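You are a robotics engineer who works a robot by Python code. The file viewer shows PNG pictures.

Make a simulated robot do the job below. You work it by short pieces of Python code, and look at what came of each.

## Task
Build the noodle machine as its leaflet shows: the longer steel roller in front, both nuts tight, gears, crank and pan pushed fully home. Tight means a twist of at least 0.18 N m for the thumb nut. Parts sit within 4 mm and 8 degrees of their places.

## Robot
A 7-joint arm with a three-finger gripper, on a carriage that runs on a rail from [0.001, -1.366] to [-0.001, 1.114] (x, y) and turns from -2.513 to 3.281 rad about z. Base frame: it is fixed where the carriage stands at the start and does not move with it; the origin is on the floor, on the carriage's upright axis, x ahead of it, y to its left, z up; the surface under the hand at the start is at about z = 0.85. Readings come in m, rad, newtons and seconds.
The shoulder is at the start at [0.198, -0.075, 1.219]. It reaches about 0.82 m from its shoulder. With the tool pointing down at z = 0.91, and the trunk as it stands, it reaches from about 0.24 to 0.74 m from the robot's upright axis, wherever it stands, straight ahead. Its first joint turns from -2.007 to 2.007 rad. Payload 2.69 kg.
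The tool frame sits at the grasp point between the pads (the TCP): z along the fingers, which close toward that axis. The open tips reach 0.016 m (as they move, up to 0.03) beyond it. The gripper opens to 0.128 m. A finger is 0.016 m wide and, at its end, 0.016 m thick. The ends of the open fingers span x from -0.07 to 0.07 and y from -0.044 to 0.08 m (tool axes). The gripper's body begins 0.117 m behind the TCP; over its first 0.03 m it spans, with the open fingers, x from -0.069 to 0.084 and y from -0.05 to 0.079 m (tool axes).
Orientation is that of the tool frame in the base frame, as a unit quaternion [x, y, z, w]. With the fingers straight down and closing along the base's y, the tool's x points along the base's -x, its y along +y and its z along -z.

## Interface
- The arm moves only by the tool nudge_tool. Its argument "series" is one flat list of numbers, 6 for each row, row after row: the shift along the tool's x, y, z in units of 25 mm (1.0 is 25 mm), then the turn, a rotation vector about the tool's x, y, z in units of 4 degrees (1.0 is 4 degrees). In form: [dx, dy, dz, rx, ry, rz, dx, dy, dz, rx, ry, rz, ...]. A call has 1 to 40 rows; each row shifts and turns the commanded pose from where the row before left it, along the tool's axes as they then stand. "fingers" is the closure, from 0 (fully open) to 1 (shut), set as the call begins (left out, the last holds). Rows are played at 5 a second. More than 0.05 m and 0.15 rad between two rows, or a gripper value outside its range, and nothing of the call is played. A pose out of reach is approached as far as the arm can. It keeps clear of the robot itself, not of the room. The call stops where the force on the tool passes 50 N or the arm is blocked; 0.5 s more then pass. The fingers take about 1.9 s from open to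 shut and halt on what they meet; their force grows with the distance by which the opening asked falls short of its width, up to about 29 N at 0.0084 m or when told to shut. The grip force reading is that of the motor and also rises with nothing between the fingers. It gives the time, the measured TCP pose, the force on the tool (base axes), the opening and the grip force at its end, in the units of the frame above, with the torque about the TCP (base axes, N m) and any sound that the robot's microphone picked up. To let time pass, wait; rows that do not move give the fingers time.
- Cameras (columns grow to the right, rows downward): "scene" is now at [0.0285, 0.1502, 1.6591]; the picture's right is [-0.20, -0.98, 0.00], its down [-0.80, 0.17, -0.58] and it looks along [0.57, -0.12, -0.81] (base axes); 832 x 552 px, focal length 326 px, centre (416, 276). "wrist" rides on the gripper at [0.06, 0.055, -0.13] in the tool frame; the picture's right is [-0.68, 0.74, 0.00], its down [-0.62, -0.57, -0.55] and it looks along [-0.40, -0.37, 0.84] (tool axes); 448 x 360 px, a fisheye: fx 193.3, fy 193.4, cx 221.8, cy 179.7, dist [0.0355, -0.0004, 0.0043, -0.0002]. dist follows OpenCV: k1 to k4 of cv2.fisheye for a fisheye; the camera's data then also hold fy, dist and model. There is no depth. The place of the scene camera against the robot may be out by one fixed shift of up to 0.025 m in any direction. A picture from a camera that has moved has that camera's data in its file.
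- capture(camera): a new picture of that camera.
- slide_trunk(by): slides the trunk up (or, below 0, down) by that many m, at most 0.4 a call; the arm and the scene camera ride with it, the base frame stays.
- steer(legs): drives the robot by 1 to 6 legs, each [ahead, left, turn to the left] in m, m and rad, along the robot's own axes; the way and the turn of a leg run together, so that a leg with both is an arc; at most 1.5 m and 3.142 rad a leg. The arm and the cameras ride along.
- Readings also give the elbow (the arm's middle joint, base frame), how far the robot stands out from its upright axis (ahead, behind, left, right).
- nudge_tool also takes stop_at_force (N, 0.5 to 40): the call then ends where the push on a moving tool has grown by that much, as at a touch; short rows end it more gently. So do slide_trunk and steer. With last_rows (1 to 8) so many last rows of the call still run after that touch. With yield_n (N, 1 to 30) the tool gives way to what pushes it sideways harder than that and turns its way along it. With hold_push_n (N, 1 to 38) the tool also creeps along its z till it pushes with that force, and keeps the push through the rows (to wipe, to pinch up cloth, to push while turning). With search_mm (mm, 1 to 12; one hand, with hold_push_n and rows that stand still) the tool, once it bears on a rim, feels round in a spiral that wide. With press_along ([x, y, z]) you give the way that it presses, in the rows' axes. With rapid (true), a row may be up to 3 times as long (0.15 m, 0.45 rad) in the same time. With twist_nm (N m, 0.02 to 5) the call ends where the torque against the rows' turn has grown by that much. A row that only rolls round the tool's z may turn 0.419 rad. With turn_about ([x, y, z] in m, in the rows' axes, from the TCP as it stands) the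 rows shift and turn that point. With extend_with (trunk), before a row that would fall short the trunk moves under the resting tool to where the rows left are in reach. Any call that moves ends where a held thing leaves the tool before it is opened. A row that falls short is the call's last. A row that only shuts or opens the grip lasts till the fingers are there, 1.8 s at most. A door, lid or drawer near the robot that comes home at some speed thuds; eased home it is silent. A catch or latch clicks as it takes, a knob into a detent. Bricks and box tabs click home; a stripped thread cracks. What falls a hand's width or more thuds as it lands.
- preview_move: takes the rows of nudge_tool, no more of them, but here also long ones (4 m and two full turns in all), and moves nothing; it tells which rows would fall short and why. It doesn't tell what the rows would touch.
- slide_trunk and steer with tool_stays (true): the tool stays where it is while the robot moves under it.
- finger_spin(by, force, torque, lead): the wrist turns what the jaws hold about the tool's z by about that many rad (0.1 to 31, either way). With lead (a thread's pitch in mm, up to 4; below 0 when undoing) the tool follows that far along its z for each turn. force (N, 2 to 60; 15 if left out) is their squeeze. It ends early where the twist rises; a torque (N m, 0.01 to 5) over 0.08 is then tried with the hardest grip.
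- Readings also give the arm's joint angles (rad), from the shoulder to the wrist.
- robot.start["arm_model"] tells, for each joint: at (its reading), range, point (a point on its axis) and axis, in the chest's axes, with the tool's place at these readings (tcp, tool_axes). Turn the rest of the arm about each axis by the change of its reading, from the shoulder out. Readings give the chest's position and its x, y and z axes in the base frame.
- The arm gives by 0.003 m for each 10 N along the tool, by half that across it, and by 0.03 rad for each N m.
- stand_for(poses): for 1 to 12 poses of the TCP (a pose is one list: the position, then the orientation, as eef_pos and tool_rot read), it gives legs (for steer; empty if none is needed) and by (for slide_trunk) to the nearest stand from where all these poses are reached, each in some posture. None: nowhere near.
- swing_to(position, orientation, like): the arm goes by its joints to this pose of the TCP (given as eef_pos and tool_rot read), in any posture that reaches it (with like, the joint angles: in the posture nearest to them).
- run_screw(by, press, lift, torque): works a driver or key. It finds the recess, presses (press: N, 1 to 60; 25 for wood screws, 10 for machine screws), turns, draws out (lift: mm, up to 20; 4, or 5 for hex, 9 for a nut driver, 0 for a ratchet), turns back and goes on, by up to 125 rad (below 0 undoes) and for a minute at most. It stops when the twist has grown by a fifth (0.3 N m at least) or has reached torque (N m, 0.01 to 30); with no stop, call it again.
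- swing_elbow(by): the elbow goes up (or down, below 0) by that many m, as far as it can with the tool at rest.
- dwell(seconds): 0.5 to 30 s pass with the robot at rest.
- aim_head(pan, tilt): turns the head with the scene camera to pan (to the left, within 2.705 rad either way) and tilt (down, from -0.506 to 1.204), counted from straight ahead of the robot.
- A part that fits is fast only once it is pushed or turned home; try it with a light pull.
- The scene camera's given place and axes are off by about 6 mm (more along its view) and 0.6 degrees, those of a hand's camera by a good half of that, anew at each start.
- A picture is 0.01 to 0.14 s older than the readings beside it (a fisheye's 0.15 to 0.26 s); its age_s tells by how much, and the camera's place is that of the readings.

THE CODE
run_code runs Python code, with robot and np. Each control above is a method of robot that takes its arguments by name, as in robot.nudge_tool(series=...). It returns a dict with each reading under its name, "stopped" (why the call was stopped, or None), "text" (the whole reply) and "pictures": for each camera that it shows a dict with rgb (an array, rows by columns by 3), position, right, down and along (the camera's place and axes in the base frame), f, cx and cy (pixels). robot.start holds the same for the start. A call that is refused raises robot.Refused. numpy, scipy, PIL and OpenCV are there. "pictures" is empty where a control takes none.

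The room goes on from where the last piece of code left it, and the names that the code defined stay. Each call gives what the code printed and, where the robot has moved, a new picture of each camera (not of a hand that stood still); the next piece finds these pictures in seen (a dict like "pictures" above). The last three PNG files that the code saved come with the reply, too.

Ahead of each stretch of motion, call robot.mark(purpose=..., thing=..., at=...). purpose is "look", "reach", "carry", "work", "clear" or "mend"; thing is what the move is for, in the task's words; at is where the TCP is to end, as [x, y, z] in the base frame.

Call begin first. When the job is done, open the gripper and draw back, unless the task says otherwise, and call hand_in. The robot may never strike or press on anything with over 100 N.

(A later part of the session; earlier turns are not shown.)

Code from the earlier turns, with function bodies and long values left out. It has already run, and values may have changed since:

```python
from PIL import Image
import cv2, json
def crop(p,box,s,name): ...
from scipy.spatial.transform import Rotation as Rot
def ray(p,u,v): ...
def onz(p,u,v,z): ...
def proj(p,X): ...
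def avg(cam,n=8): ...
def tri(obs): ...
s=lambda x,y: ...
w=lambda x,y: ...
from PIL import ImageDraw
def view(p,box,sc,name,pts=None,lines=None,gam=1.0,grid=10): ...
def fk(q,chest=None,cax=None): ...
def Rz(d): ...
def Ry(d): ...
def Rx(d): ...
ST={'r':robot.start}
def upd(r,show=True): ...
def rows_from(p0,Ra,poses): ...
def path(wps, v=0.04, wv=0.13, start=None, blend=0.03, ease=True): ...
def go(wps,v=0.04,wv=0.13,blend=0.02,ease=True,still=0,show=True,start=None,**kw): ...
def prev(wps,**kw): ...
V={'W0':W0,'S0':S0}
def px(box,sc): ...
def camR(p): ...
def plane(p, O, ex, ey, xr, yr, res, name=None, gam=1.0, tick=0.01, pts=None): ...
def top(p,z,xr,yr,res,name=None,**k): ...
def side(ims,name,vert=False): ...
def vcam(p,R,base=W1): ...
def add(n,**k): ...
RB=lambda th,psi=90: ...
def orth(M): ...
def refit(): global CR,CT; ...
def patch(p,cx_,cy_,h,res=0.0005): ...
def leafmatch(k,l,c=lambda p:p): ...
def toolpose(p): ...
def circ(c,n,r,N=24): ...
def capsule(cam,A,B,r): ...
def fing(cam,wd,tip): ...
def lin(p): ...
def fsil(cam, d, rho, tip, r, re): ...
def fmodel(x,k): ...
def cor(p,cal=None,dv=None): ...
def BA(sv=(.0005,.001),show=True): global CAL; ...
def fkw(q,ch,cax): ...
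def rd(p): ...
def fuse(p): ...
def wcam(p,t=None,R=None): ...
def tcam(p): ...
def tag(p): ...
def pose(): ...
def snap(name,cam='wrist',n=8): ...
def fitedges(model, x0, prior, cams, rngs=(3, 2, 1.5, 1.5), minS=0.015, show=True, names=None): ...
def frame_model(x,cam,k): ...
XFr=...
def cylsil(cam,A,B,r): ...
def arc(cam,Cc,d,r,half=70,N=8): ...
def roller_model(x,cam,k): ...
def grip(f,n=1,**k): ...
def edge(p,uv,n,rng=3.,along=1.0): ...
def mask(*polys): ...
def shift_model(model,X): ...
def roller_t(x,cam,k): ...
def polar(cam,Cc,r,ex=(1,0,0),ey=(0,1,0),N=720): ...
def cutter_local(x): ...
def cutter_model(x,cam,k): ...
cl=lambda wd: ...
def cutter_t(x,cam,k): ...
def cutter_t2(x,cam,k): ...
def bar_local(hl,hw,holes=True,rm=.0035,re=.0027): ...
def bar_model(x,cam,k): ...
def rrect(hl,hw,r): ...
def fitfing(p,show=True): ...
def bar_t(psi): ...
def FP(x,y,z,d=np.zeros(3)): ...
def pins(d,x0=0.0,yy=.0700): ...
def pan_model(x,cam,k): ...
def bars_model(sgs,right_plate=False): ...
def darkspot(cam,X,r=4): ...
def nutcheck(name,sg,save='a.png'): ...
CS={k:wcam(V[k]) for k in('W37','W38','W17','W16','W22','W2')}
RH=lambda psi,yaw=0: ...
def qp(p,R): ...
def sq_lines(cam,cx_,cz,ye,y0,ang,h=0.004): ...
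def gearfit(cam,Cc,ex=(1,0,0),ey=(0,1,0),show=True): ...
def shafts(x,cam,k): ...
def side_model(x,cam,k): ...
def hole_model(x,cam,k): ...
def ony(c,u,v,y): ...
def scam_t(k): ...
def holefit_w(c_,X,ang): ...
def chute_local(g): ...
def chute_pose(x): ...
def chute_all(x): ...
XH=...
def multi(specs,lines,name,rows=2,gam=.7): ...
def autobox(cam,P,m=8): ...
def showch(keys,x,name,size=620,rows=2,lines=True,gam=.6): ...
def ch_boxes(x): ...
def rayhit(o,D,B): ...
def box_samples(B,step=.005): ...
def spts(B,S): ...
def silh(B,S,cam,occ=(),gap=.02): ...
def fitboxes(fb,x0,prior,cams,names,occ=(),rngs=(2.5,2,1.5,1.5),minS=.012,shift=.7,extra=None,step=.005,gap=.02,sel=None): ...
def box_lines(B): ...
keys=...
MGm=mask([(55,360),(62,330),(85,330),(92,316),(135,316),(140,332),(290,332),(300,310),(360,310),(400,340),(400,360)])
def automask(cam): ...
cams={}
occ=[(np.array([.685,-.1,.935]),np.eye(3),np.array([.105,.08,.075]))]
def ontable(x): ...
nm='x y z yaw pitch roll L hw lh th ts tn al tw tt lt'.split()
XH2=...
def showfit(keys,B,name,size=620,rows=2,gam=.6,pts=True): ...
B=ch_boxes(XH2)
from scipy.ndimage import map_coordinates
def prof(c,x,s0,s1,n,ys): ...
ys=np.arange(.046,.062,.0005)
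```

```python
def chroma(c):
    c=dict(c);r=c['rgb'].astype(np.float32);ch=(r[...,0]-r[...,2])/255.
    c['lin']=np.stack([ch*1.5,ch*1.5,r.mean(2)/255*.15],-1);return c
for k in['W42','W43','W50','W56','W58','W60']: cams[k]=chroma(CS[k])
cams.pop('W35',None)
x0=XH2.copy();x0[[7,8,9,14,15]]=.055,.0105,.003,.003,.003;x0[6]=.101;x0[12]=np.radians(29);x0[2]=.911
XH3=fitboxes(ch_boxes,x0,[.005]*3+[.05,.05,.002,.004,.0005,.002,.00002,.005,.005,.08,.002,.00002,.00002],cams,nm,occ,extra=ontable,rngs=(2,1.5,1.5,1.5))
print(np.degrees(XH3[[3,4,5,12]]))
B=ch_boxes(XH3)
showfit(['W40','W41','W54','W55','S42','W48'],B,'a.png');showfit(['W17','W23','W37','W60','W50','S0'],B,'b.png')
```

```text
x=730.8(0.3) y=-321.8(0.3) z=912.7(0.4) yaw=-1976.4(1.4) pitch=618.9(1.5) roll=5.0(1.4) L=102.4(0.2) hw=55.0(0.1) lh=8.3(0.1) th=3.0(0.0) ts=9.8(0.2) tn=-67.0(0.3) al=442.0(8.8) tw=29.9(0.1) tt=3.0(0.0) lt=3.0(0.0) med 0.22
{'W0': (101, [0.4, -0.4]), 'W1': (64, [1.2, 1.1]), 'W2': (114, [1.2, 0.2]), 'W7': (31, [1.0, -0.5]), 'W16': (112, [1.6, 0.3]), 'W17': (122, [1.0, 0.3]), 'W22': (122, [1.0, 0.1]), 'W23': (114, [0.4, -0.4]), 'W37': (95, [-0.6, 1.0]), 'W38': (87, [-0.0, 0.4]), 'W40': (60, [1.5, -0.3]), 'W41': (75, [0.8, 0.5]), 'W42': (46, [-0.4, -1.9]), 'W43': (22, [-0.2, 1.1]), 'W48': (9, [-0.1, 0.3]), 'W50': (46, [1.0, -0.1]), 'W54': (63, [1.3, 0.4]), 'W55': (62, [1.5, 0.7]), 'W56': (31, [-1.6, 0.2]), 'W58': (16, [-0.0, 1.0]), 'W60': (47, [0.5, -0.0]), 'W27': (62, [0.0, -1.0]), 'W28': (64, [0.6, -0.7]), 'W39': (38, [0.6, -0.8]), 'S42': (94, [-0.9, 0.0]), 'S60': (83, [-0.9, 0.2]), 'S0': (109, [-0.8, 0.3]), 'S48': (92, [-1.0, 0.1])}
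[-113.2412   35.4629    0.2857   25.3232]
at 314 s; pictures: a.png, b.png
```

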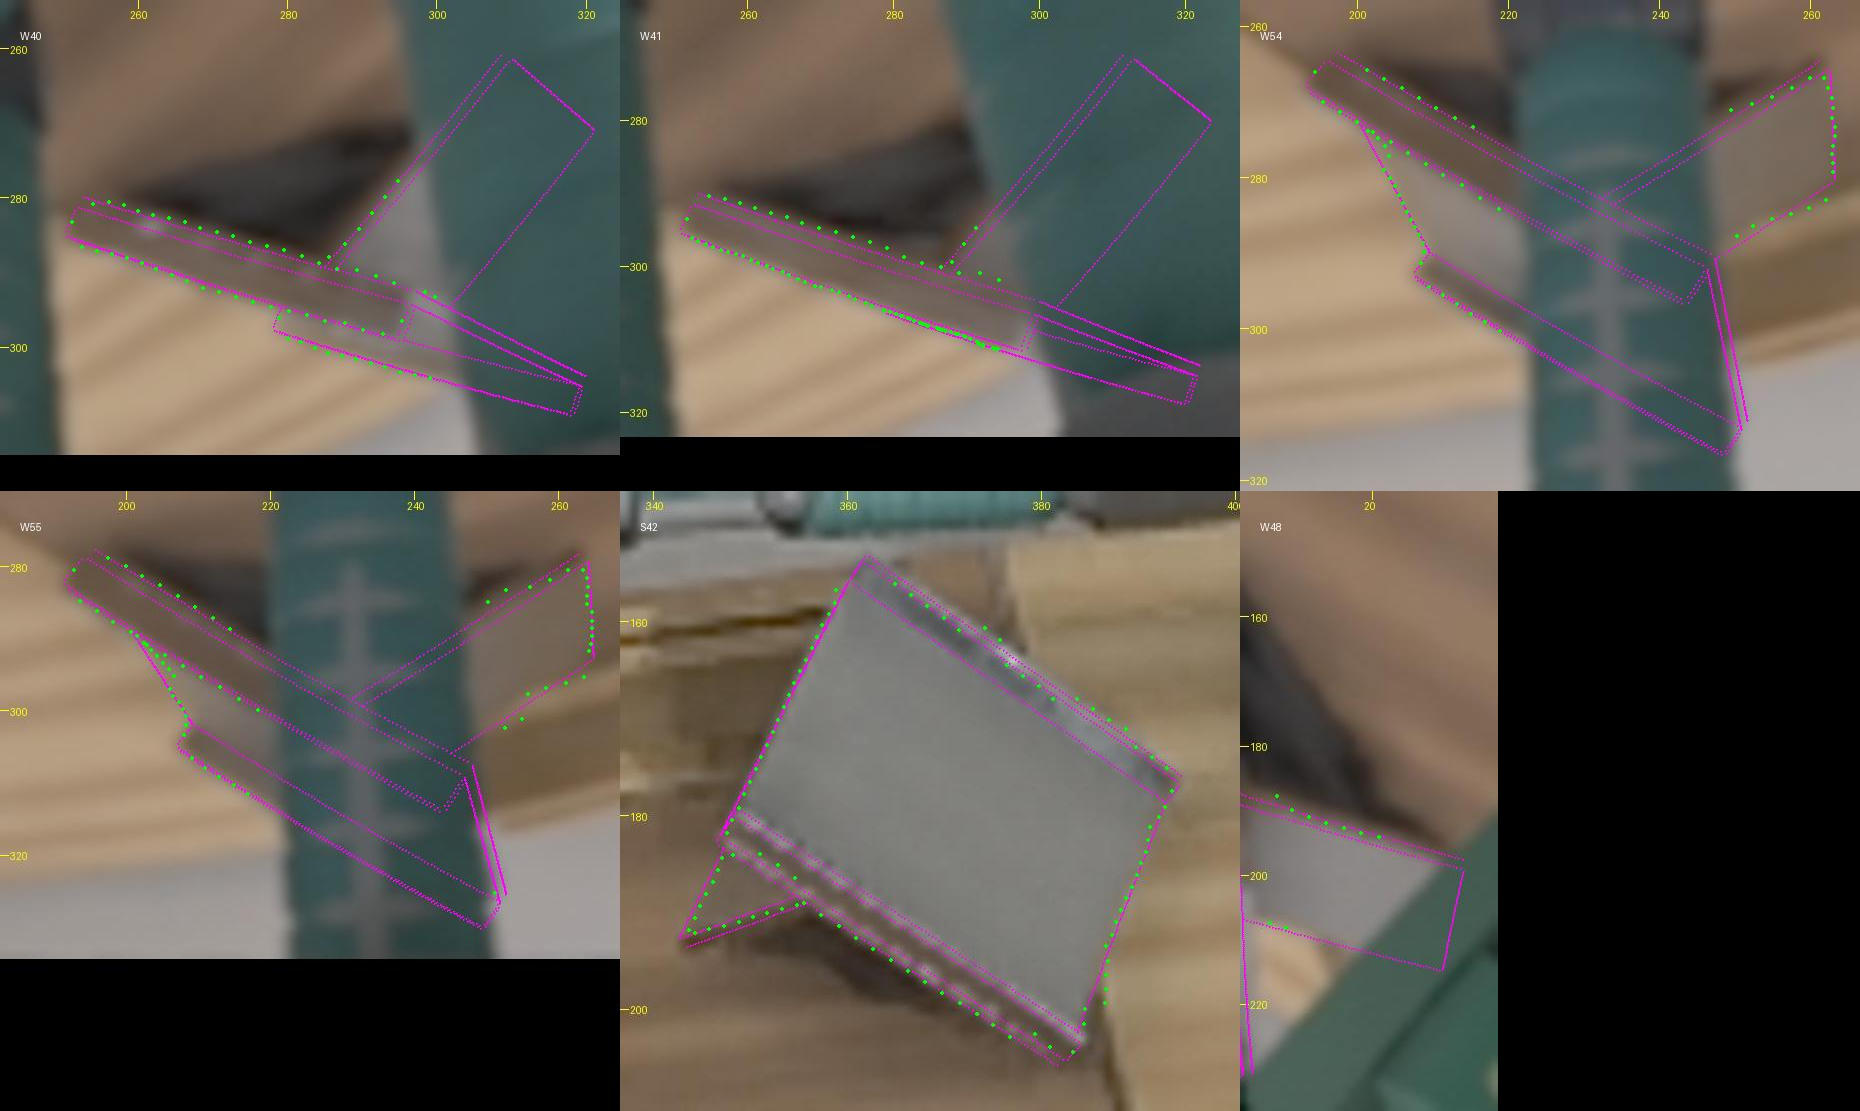

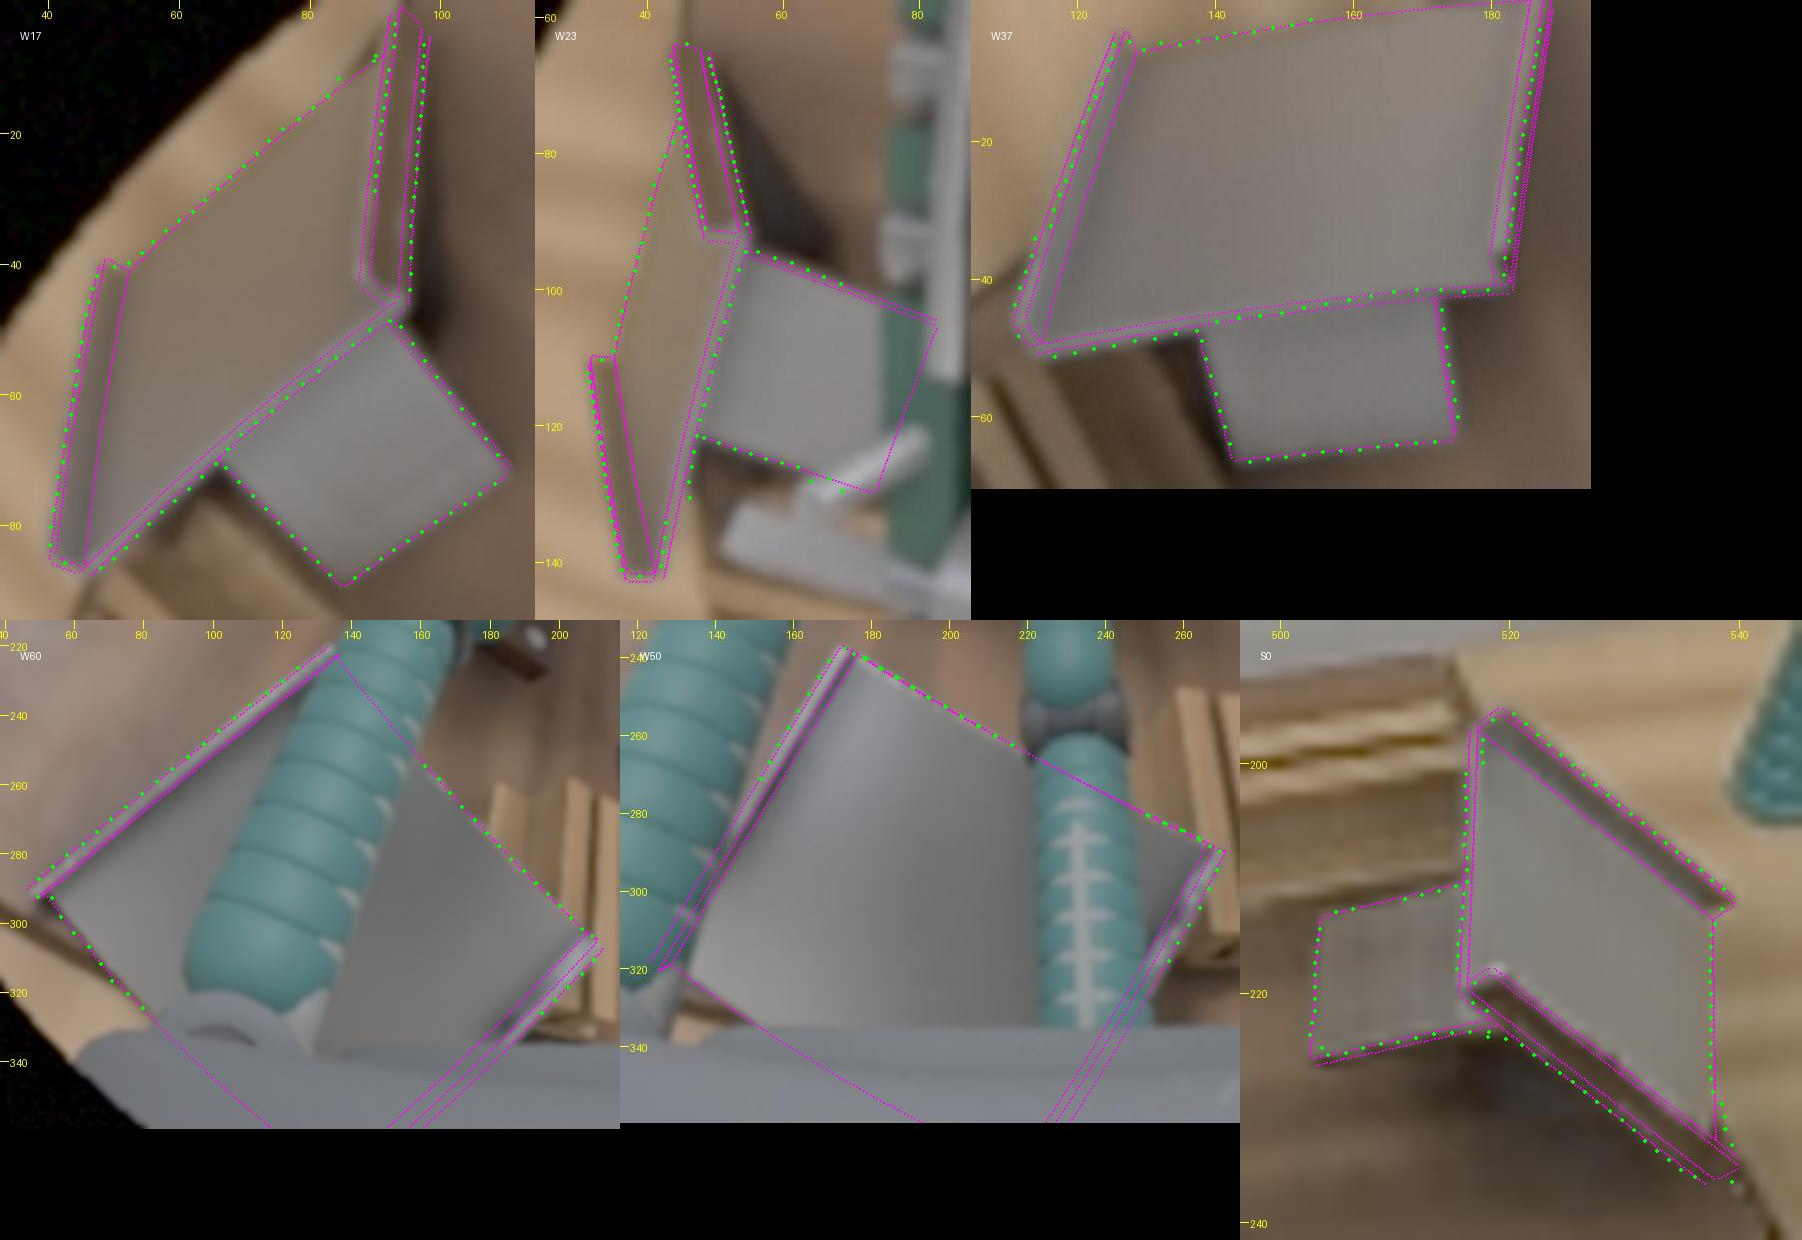

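```python
print(XFr)
Ps=np.array([.778,-.1,1.0])
for k in V:
    if k[0]!='W': continue
    c=wcam(V[k]);d=Ps-c['position'];n=np.linalg.norm(d);a=np.degrees(np.arccos(d@c['along']/n))
    if a<66 and c['position'][2]>1.06: print(k,round(n,2),round(a),c['position'].round(3),proj(c,Ps).round(0))
```

```text
[ 0.678  -0.1     1.0068  0.004   0.0627  0.077   0.0678  0.0267 -0.0278
 -0.0523  0.0131  0.014  -0.0935]
W0 0.51 25 [ 0.433 -0.077  1.373] [307. 187.]
W1 0.34 2 [ 0.584 -0.111  1.278] [223. 186.]
W2 0.31 22 [ 0.581 -0.006  1.219] [152. 203.]
W3 0.39 58 [0.543 0.192 1.121] [ 26. 241.]
W7 0.21 9 [ 0.675 -0.157  1.174] [208. 154.]
W8 0.19 7 [ 0.676 -0.155  1.144] [201. 169.]
W9 0.18 7 [ 0.676 -0.155  1.144] [202. 169.]
W11 0.25 12 [ 0.566 -0.157  1.109] [208. 142.]
W12 0.23 9 [ 0.568 -0.158  1.085] [199. 157.]
W13 0.23 9 [ 0.566 -0.158  1.075] [194. 162.]
W14 0.23 9 [ 0.566 -0.158  1.074] [194. 163.]
W16 0.26 24 [ 0.591 -0.158  1.178] [146. 213.]
W17 0.25 27 [ 0.593 -0.157  1.151] [141. 227.]
W18 0.25 27 [ 0.592 -0.157  1.151] [141. 227.]
W22 0.27 23 [ 0.598 -0.047  1.2  ] [146. 195.]
W23 0.25 26 [ 0.598 -0.049  1.168] [139. 210.]
W24 0.25 26 [ 0.599 -0.048  1.166] [137. 211.]
W25 0.25 26 [ 0.599 -0.048  1.166] [137. 211.]
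W27 0.26 29 [ 0.616 -0.122  1.198] [320. 162.]
W28 0.23 32 [ 0.617 -0.121  1.167] [331. 175.]
W31 0.24 37 [ 0.66  -0.106  1.211] [121. 102.]
W32 0.24 37 [ 0.658 -0.105  1.204] [118. 104.]
W33 0.2 46 [ 0.73  -0.087  1.193] [191.  23.]
W34 0.23 34 [0.73  0.03  1.189] [329. 137.]
W35 0.26 21 [0.666 0.048 1.188] [286. 206.]
W37 0.28 16 [ 0.649 -0.241  1.211] [175. 205.]
W38 0.27 17 [ 0.646 -0.243  1.192] [174. 213.]
W39 0.23 36 [ 0.647 -0.098  1.187] [330. 123.]
W50 0.35 20 [ 0.682 -0.427  1.077] [261. 126.]
W51 0.29 19 [ 0.681 -0.367  1.074] [269. 138.]
W52 0.27 18 [ 0.681 -0.339  1.075] [273. 145.]
W53 0.27 18 [ 0.681 -0.338  1.074] [273. 146.]
W56 0.32 23 [ 0.702 -0.398  1.077] [268. 119.]
W57 0.27 22 [ 0.702 -0.352  1.077] [275. 128.]
at 314 s; pictures: none, as the robot has not moved
```

```python
ims=[]
for k in ['W1','W2','W7','W9','W16','W22','W27','W28','W31','W33','W34','W39']:
    c=wcam(V[k]);CS[k]=c
    I=top(c,1.000,(.755,.800),(-.185,-.015),.0002,gam=.55);ImageDraw.Draw(I).text((40,30),k);ims.append(I)
side(ims[:6],'a.jpg',True);side(ims[6:],'b.jpg',True);side([Image.open('a.jpg'),Image.open('b.jpg')],'a.png')
```

```text
at 314 s; pictures: a.png
```

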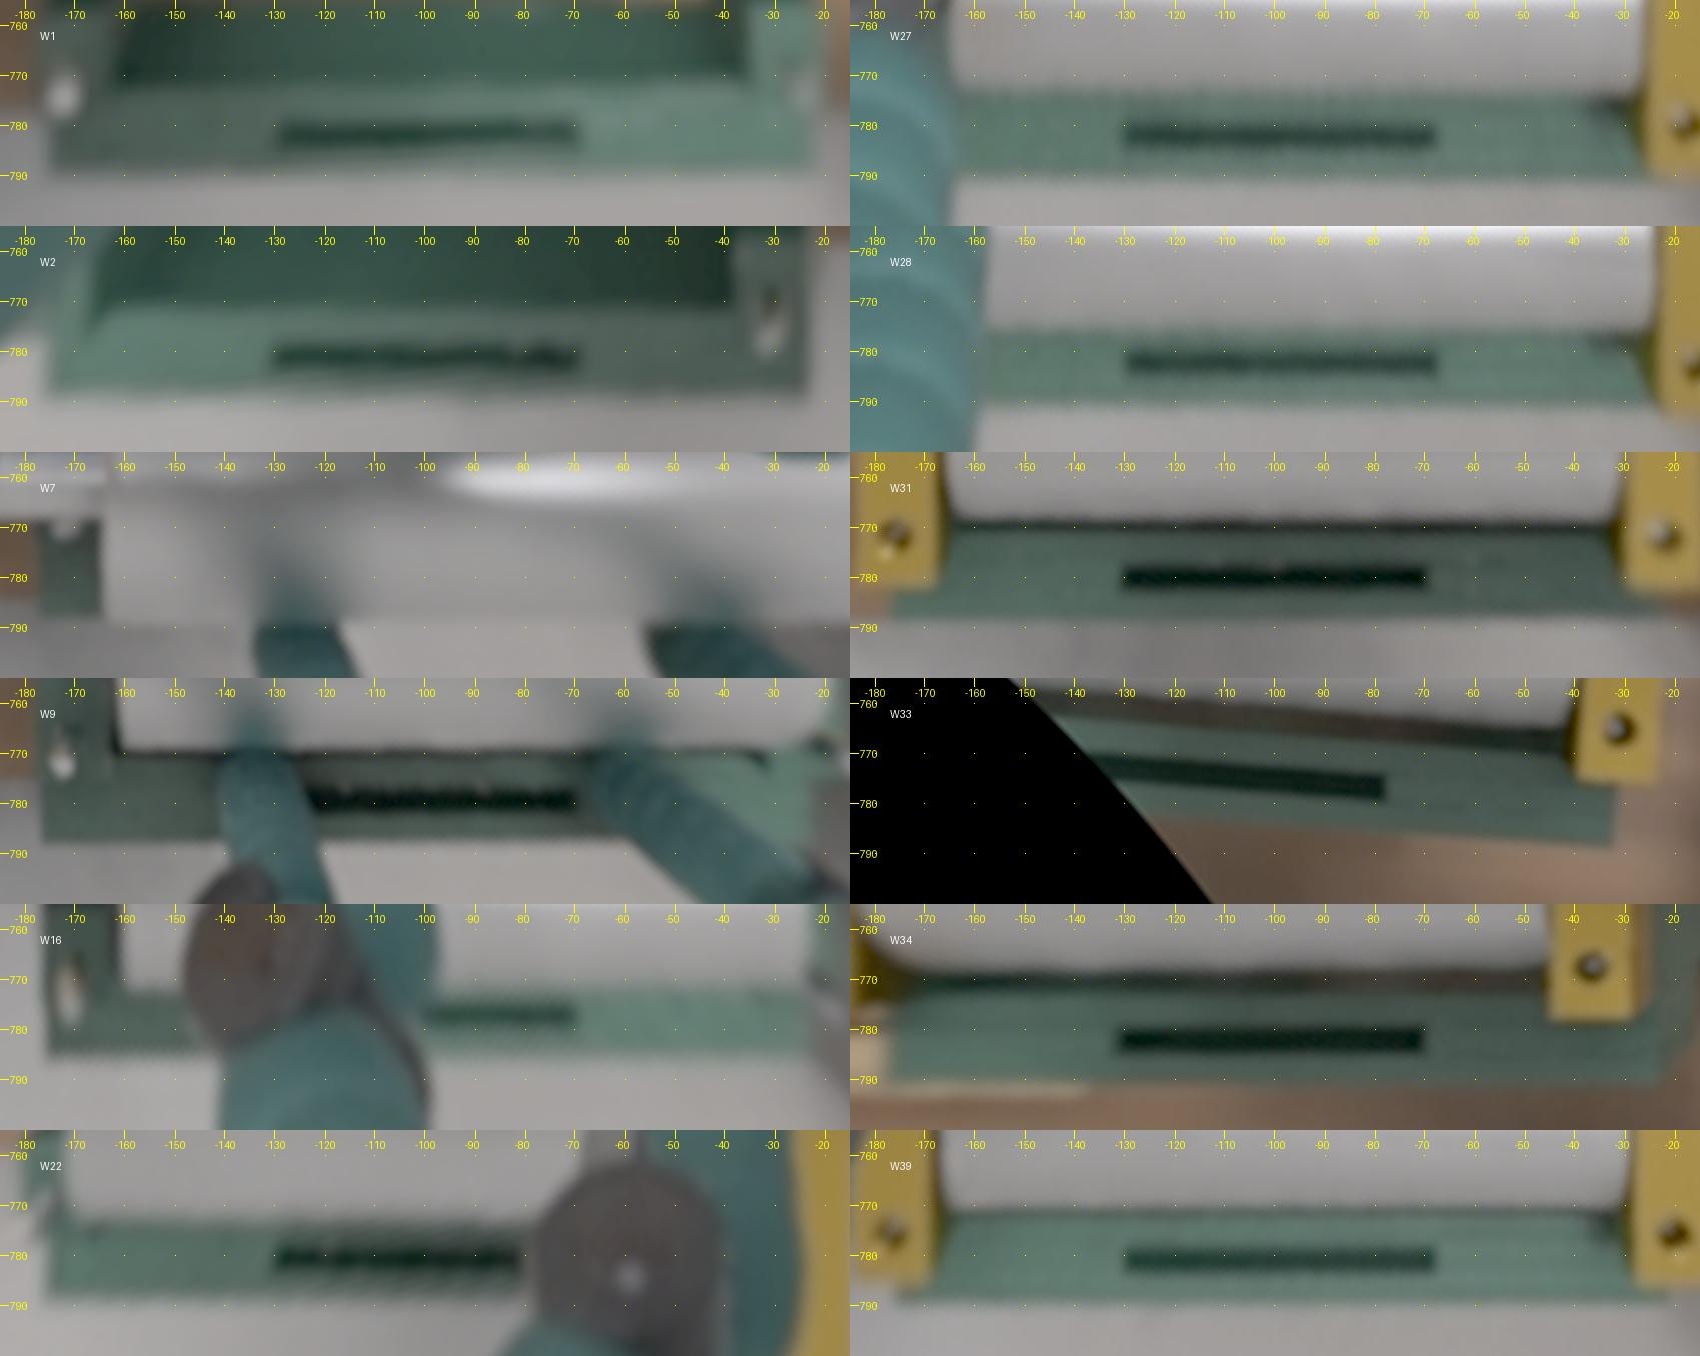

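```python
ks=['W31','W32','W34','W35','W37','W38','W39','W27','W28']
for k in ks:
    c=wcam(V[k]);c['mask']=None;c.pop('mask');CS[k]=c
bm=bars_model([1,-1])
sp=[]
for k in ks[:8]:
    P=np.concatenate(bm(np.zeros(3),CS[k],k)+[np.array([[.79,-.13,1],[.79,-.07,1]])]);b=autobox(CS[k],P);sp.append((k,tuple(b),480/max(b[2]-b[0],b[3]-b[1])))
multi(sp,lambda k:bm(np.zeros(3),CS[k],k),'a.png')
```

```text
at 314 s; pictures: a.png
```

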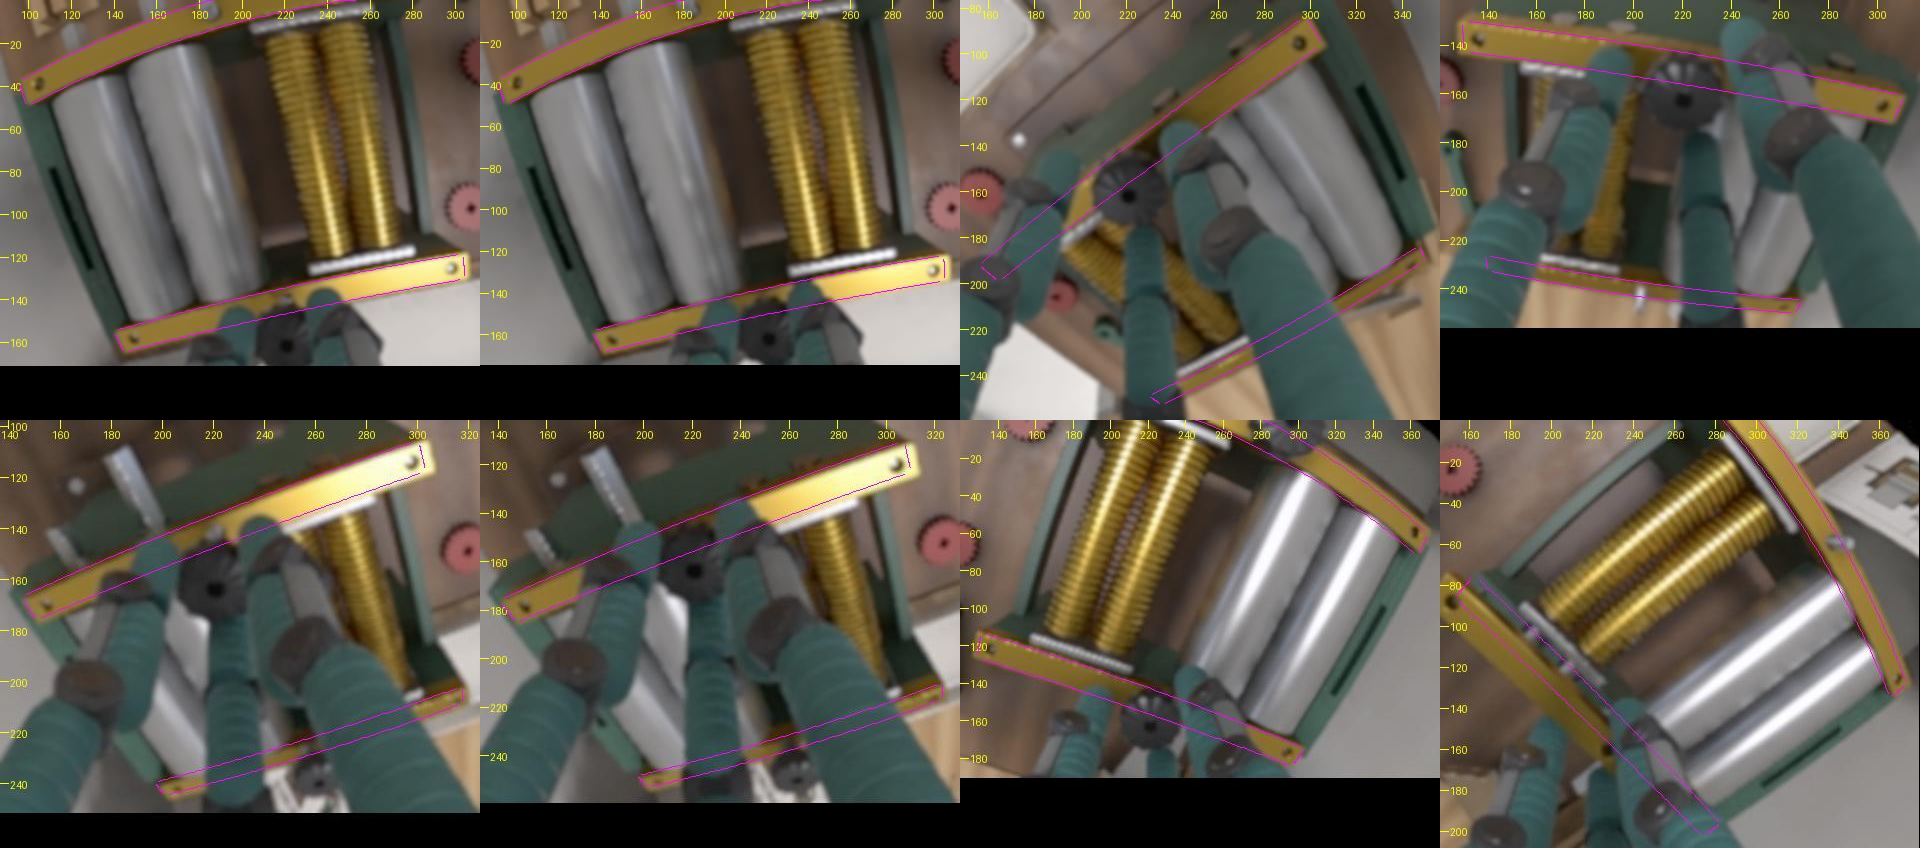

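```python
def reach(w): return .0296-(.064-np.sqrt(.064**2-((w-.049)/2)**2))
def tips(p,R,w):
    rho=w/2+.0083;return np.array([p+R@np.array([rho*np.cos(a),rho*np.sin(a),reach(w)]) for a in np.radians([90,210,330])])
def boxdist(P,B):
    return np.min([np.linalg.norm(np.maximum(np.abs((P-c)@A)-h,0),axis=-1) for c,A,h in B],axis=0)
def chgrasp(x,n=.001,w=.1007):
    t,M=chute_pose(x);R=np.c_[-M[:,0],M[:,1],-M[:,2]];rho=(.104-.016)/1.5
    return t+M@np.array([x[6]/2,-rho/4,n+reach(w)]),R,M
pg,Rg,Mc=chgrasp(XH3);print(pg,Mc[:,2],reach(.1),reach(.092),reach(.128))
pre=pg+Mc[:,2]*.032
p,R=pose()
mid=np.array([.685,-.385,.985]);Rm=(Rot.from_rotvec(.8*Rot.from_matrix(Rg@R.T).as_rotvec()).as_matrix())@R
print(np.degrees(np.linalg.norm(Rot.from_matrix(Rg@R.T).as_rotvec())))
wps=[(mid,Rm),(pre,Rg)]
p0,Ra,ps=path(wps,.04,.13,start=None,blend=.02,ease=True)
Bs=ch_boxes(XH3)+[(np.array([.704,-.235,.915]),np.eye(3),np.array([.01,.032,.01])),(np.array([.72,-.19,1.]),np.eye(3),np.array([.045,.03,.025]))]
for i,(q,Rq) in enumerate(ps):
    w=min(.091,.0335+.0135*(i+1));T=tips(q,Rq,w);print(i,q.round(3),'tipz',T[:,2].round(3),'d',(boxdist(T,Bs)).round(3),'cam',(q+Rq@[.063,.059,-.14]).round(3),'wr',(q-Rq[:,2]*.28).round(3))
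r=robot.preview_move(series=rows_from(p0,Ra,ps+[(pg,Rg)]));print(r['text'])
print(ST['r']['text'])
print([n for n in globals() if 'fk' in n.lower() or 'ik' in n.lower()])
```

```text
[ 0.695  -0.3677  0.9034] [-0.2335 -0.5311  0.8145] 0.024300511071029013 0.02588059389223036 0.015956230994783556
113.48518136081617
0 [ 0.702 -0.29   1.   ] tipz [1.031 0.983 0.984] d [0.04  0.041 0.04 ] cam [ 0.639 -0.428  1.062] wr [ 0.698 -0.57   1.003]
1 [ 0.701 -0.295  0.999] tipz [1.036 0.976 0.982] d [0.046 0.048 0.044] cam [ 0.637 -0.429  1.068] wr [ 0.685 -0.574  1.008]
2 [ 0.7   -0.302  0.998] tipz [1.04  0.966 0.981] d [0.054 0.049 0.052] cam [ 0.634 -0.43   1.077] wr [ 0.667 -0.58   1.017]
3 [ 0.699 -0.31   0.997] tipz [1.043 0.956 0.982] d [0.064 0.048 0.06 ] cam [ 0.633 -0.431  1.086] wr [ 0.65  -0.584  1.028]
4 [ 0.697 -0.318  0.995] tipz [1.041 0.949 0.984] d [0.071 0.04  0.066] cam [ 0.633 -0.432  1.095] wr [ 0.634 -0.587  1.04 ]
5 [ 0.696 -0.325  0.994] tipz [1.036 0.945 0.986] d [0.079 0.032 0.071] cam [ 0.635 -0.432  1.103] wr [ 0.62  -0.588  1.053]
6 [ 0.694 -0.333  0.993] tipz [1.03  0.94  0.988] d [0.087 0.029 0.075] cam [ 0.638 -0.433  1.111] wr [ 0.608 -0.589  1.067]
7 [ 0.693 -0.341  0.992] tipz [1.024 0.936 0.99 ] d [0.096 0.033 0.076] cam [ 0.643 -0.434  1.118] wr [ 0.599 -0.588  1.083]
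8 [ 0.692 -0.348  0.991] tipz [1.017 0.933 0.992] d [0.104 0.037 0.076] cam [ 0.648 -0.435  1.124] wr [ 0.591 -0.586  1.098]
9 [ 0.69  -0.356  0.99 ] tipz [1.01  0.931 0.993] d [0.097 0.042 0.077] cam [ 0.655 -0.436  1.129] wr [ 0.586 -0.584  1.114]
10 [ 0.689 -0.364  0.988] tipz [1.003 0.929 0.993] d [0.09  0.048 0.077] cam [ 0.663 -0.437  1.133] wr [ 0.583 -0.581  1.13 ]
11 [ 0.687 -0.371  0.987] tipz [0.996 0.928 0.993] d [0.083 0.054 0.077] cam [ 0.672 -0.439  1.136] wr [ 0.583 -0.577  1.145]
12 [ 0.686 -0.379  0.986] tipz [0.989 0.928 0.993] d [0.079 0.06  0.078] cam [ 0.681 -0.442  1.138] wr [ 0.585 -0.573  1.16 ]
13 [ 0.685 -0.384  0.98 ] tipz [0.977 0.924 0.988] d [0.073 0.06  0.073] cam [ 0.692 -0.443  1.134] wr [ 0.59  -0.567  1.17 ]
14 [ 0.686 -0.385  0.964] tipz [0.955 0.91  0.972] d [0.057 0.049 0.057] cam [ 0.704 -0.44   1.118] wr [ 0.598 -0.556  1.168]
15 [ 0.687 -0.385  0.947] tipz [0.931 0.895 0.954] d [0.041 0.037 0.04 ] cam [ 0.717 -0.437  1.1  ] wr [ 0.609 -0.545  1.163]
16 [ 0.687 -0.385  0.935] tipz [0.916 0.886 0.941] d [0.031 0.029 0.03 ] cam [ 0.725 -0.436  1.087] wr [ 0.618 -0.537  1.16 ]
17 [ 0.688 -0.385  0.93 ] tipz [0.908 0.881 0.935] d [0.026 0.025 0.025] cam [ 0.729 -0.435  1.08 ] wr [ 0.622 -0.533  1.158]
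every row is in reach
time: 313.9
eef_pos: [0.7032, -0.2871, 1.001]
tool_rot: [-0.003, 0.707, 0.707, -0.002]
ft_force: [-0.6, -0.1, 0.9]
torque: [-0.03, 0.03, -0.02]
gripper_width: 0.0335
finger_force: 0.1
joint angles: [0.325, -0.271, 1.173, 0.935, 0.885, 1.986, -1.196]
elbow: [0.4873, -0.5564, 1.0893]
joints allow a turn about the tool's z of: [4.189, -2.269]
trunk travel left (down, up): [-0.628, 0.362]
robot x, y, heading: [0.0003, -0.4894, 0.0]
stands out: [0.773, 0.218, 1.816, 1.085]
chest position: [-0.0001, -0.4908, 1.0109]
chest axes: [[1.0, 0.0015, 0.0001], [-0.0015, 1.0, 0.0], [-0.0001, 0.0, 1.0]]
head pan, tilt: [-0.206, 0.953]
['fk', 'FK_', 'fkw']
at 314 s; pictures: scene, wrist
```

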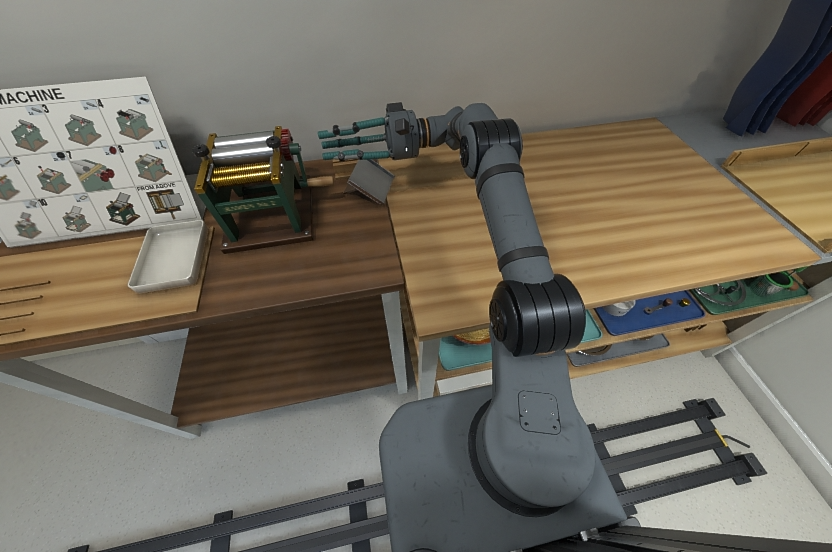

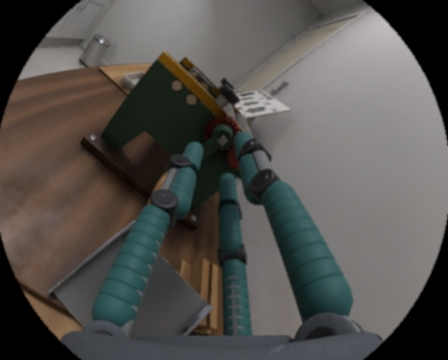

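```python
robot.mark(purpose='reach',thing='chute',at=pg.tolist())
go(wps,v=.04,wv=.13,still=2,fingers=cl(.091))
snap('W61');snap('S61','scene')
c=wcam(V['W61']);c['mask']=automask(c);CS['W61']=c;CS['S61']=cor(V['S61'])
p,R=pose();T=tips(p,R,ST['r']['gripper_width'])
def ring(c0,R,r): a=np.linspace(0,2*np.pi,17);return c0+r*(np.cos(a)[:,None]*R[:,0]+np.sin(a)[:,None]*R[:,1])
view(c,(100,50,350,260),5,'a.png',lines=box_lines(ch_boxes(XH3))+[ring(t,R,.008) for t in T],gam=.7)
view(CS['S61'],(320,130,440,230),8,'b.png',lines=[ring(t,R,.008) for t in T],gam=.7)
```

```text
t 318.0 pos [0.6883, -0.3855, 0.9299] F [-0.3, 0.0, -0.5] T [-0.04, -0.01, -0.01] w 0.0905 ff 0.0 stopped: None
  q [0.065, 0.014, 0.569, 1.48, 0.389, 1.164, 1.22] chest [0.0001, -0.4909, 1.0109]
  >> mean force: [0.28, 0.24, -0.53]
  >> joints allow a turn about the tool's z of: [1.92, -4.538]
  err mm [ 1.2061 -0.2441  0.3365] deg [-0.2665  0.1233 -0.278 ]
at 318 s; pictures: scene, wrist, a.png, b.png
```

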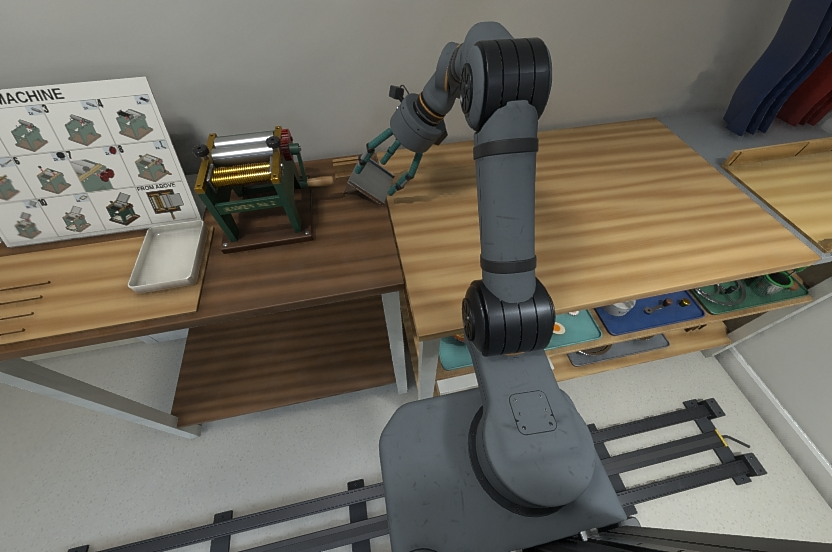

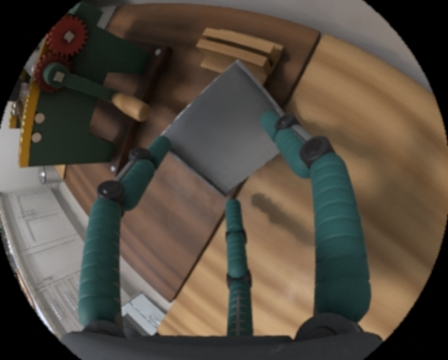

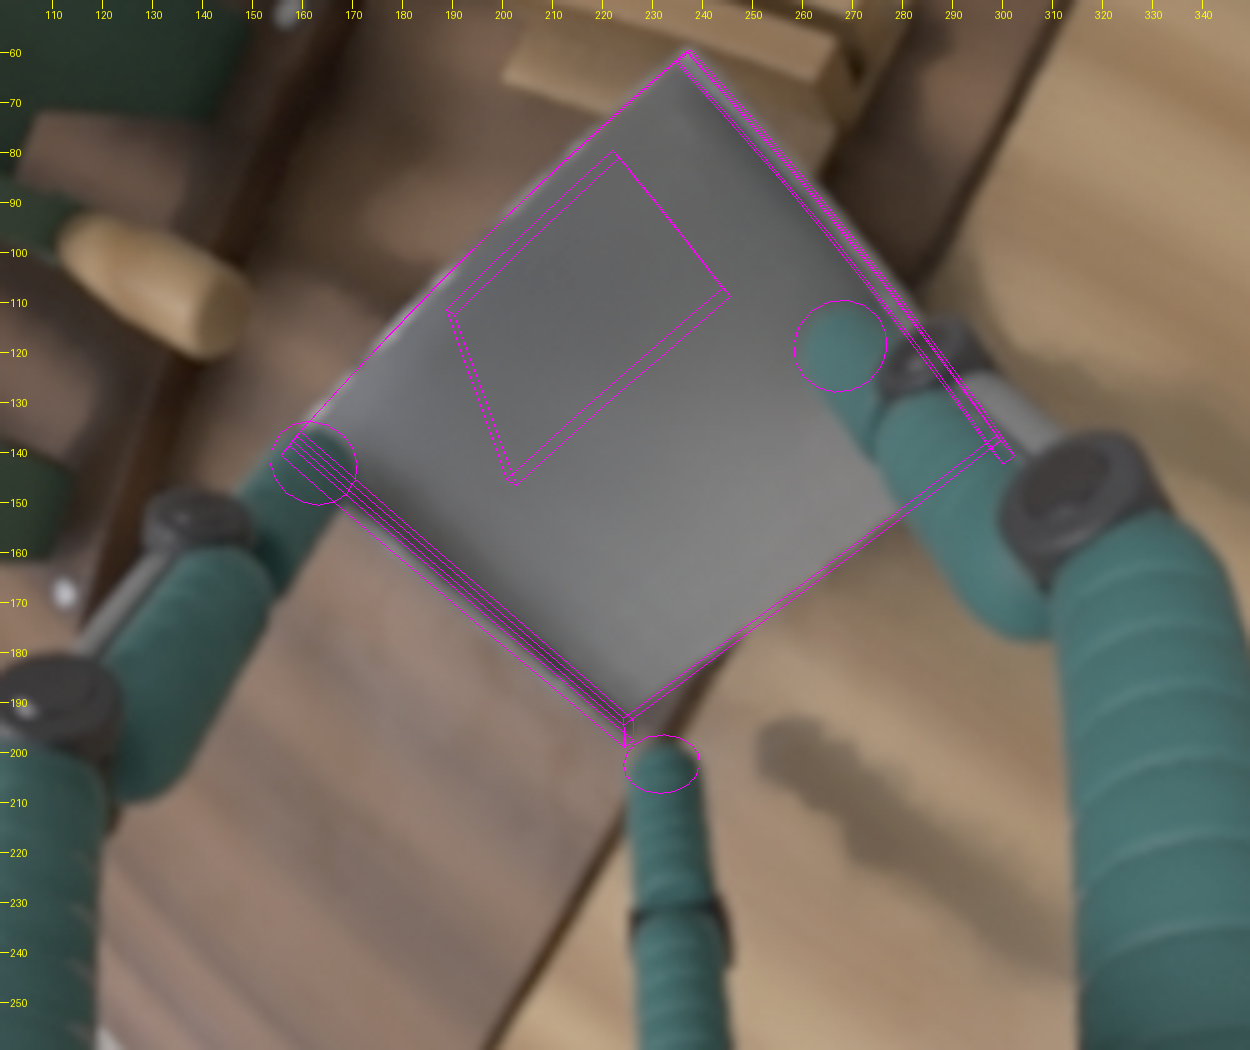

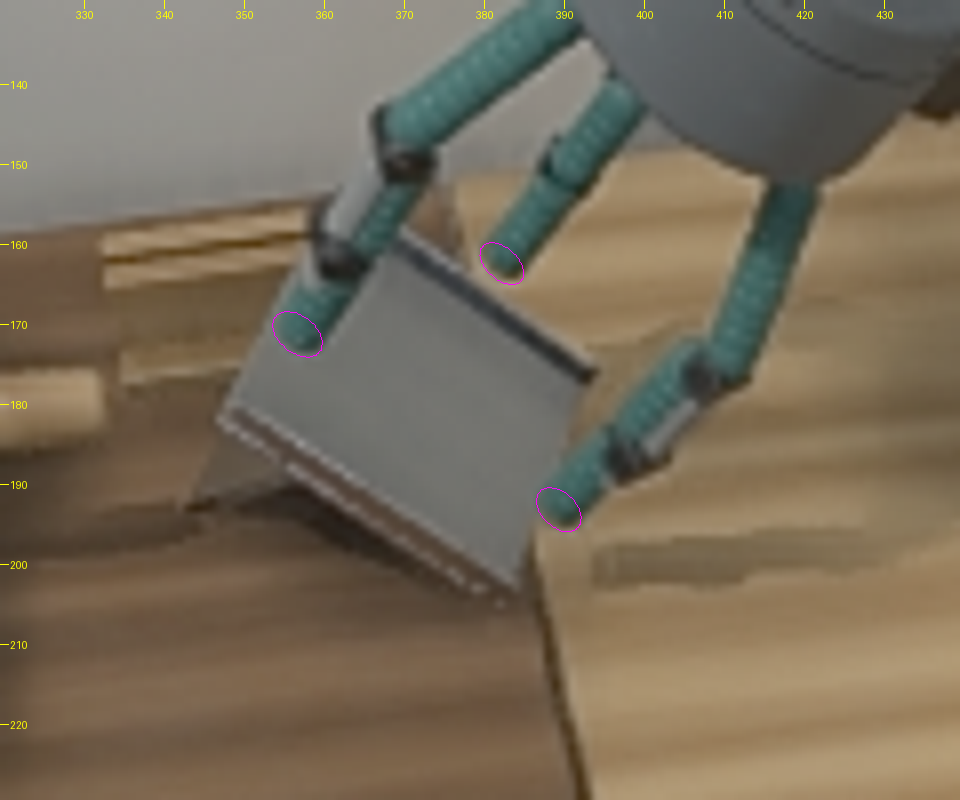

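```python
c=chroma(CS['W61'])
fb=lambda x:ch_boxes(np.r_[x[:7],XH3[7:]])
x=fitboxes(fb,XH3[:7],[.003,.003,.003,.02,.005,.005,.002],{'W61':c},nm,shift=.01,rngs=(2.5,2,1.5))
XH4=np.r_[x,XH3[7:]]
p,R=pose();t,M=chute_pose(XH4);print('tips in chute frame',((tips(p,R,.0905)-t)@M*1e3).round(1))
pg,Rg,Mc=chgrasp(XH4,n=0.,w=.0905);pg=pg+Mc[:,1]*.0006;print(pg,(pg-p)@Mc*1e3)
```

```text
x=730.9(0.2) y=-321.9(0.3) z=914.3(0.4) yaw=-1977.0(2.9) pitch=620.6(5.0) roll=4.9(4.8) L=101.9(0.4) hw=-0.0(10.0) lh=-0.0(10.0) med 0.17
{'W61': (85, [-0.0, -0.0])}
tips in chute frame [[ 52.   40.1  30. ]
 [ 98.1 -40.4  30.1]
 [  5.3 -40.1  29.5]]
[ 0.6955 -0.3683  0.9059] [ -0.6598  -0.5075 -29.8757]
at 318 s; pictures: none, as the robot has not moved
```

```python
n_=Mc[:,2];pg=pg+Mc[:,1]*.0003
go([(pg+n_*.005,Rg)],v=.025,stop_at_force=4,show=True)
if not ST['r']['stopped']: go([(pg-n_*.0035,Rg)],v=.004,ease=False,stop_at_force=2.5,still=2)
snap('W62');snap('S62','scene')
c=wcam(V['W62']);c['mask']=automask(c);CS['W62']=c;CS['S62']=cor(V['S62'])
p,R=pose();T=tips(p,R,ST['r']['gripper_width'])
x=fitboxes(fb,XH4[:7],[.003,.003,.003,.02,.005,.005,.0003],{'W62':chroma(c)},nm,shift=.01,rngs=(2.5,2,1.5));XH5=np.r_[x,XH3[7:]]
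t,M=chute_pose(XH5);print('tips in chute frame',((T-t)@M*1e3).round(1))
view(c,(120,60,350,260),5,'a.png',gam=.7)
view(CS['S62'],(320,130,440,230),8,'b.png',gam=.7)
```

```text
t 319.4 pos [0.6941, -0.3708, 0.909] F [-0.1, 0.0, 0.2] T [-0.02, 0.01, -0.01] w 0.0905 ff 0.1 stopped: None
  q [0.044, 0.014, 0.613, 1.494, 0.447, 1.1, 1.204] chest [0.0001, -0.4907, 1.0109]
  >> joints allow a turn about the tool's z of: [1.92, -4.538]
  err mm [-0.2542  0.2712 -0.5833] deg [ 0.1837  0.0473 -0.1127]
t 320.4 pos [0.6973, -0.3665, 0.9035] F [1.0, -0.1, 1.5] T [0.02, -0.02, 0.04] w 0.0905 ff 0.2 stopped: None
  q [0.038, 0.01, 0.634, 1.48, 0.45, 1.094, 1.201] chest [-0.0001, -0.491, 1.011]
  >> mean force: [0.1, -1.22, 1.26]
  >> joints allow a turn about the tool's z of: [1.92, -4.538]
  err mm [-0.0857  0.0502  1.0076] deg [0.1394 0.0978 0.3572]
x=730.1(0.2) y=-321.0(0.3) z=914.2(0.4) yaw=-1980.4(4.2) pitch=624.6(5.5) roll=3.7(4.8) L=101.9(0.2) hw=-0.0(10.0) lh=-0.0(10.0) med 0.18
{'W62': (56, [-0.0, -0.0])}
tips in chute frame [[ 50.4  40.7  -2.4]
 [ 97.3 -39.3  -1.8]
 [  4.5 -39.9  -2. ]]
at 320 s; pictures: scene, wrist, a.png, b.png
```

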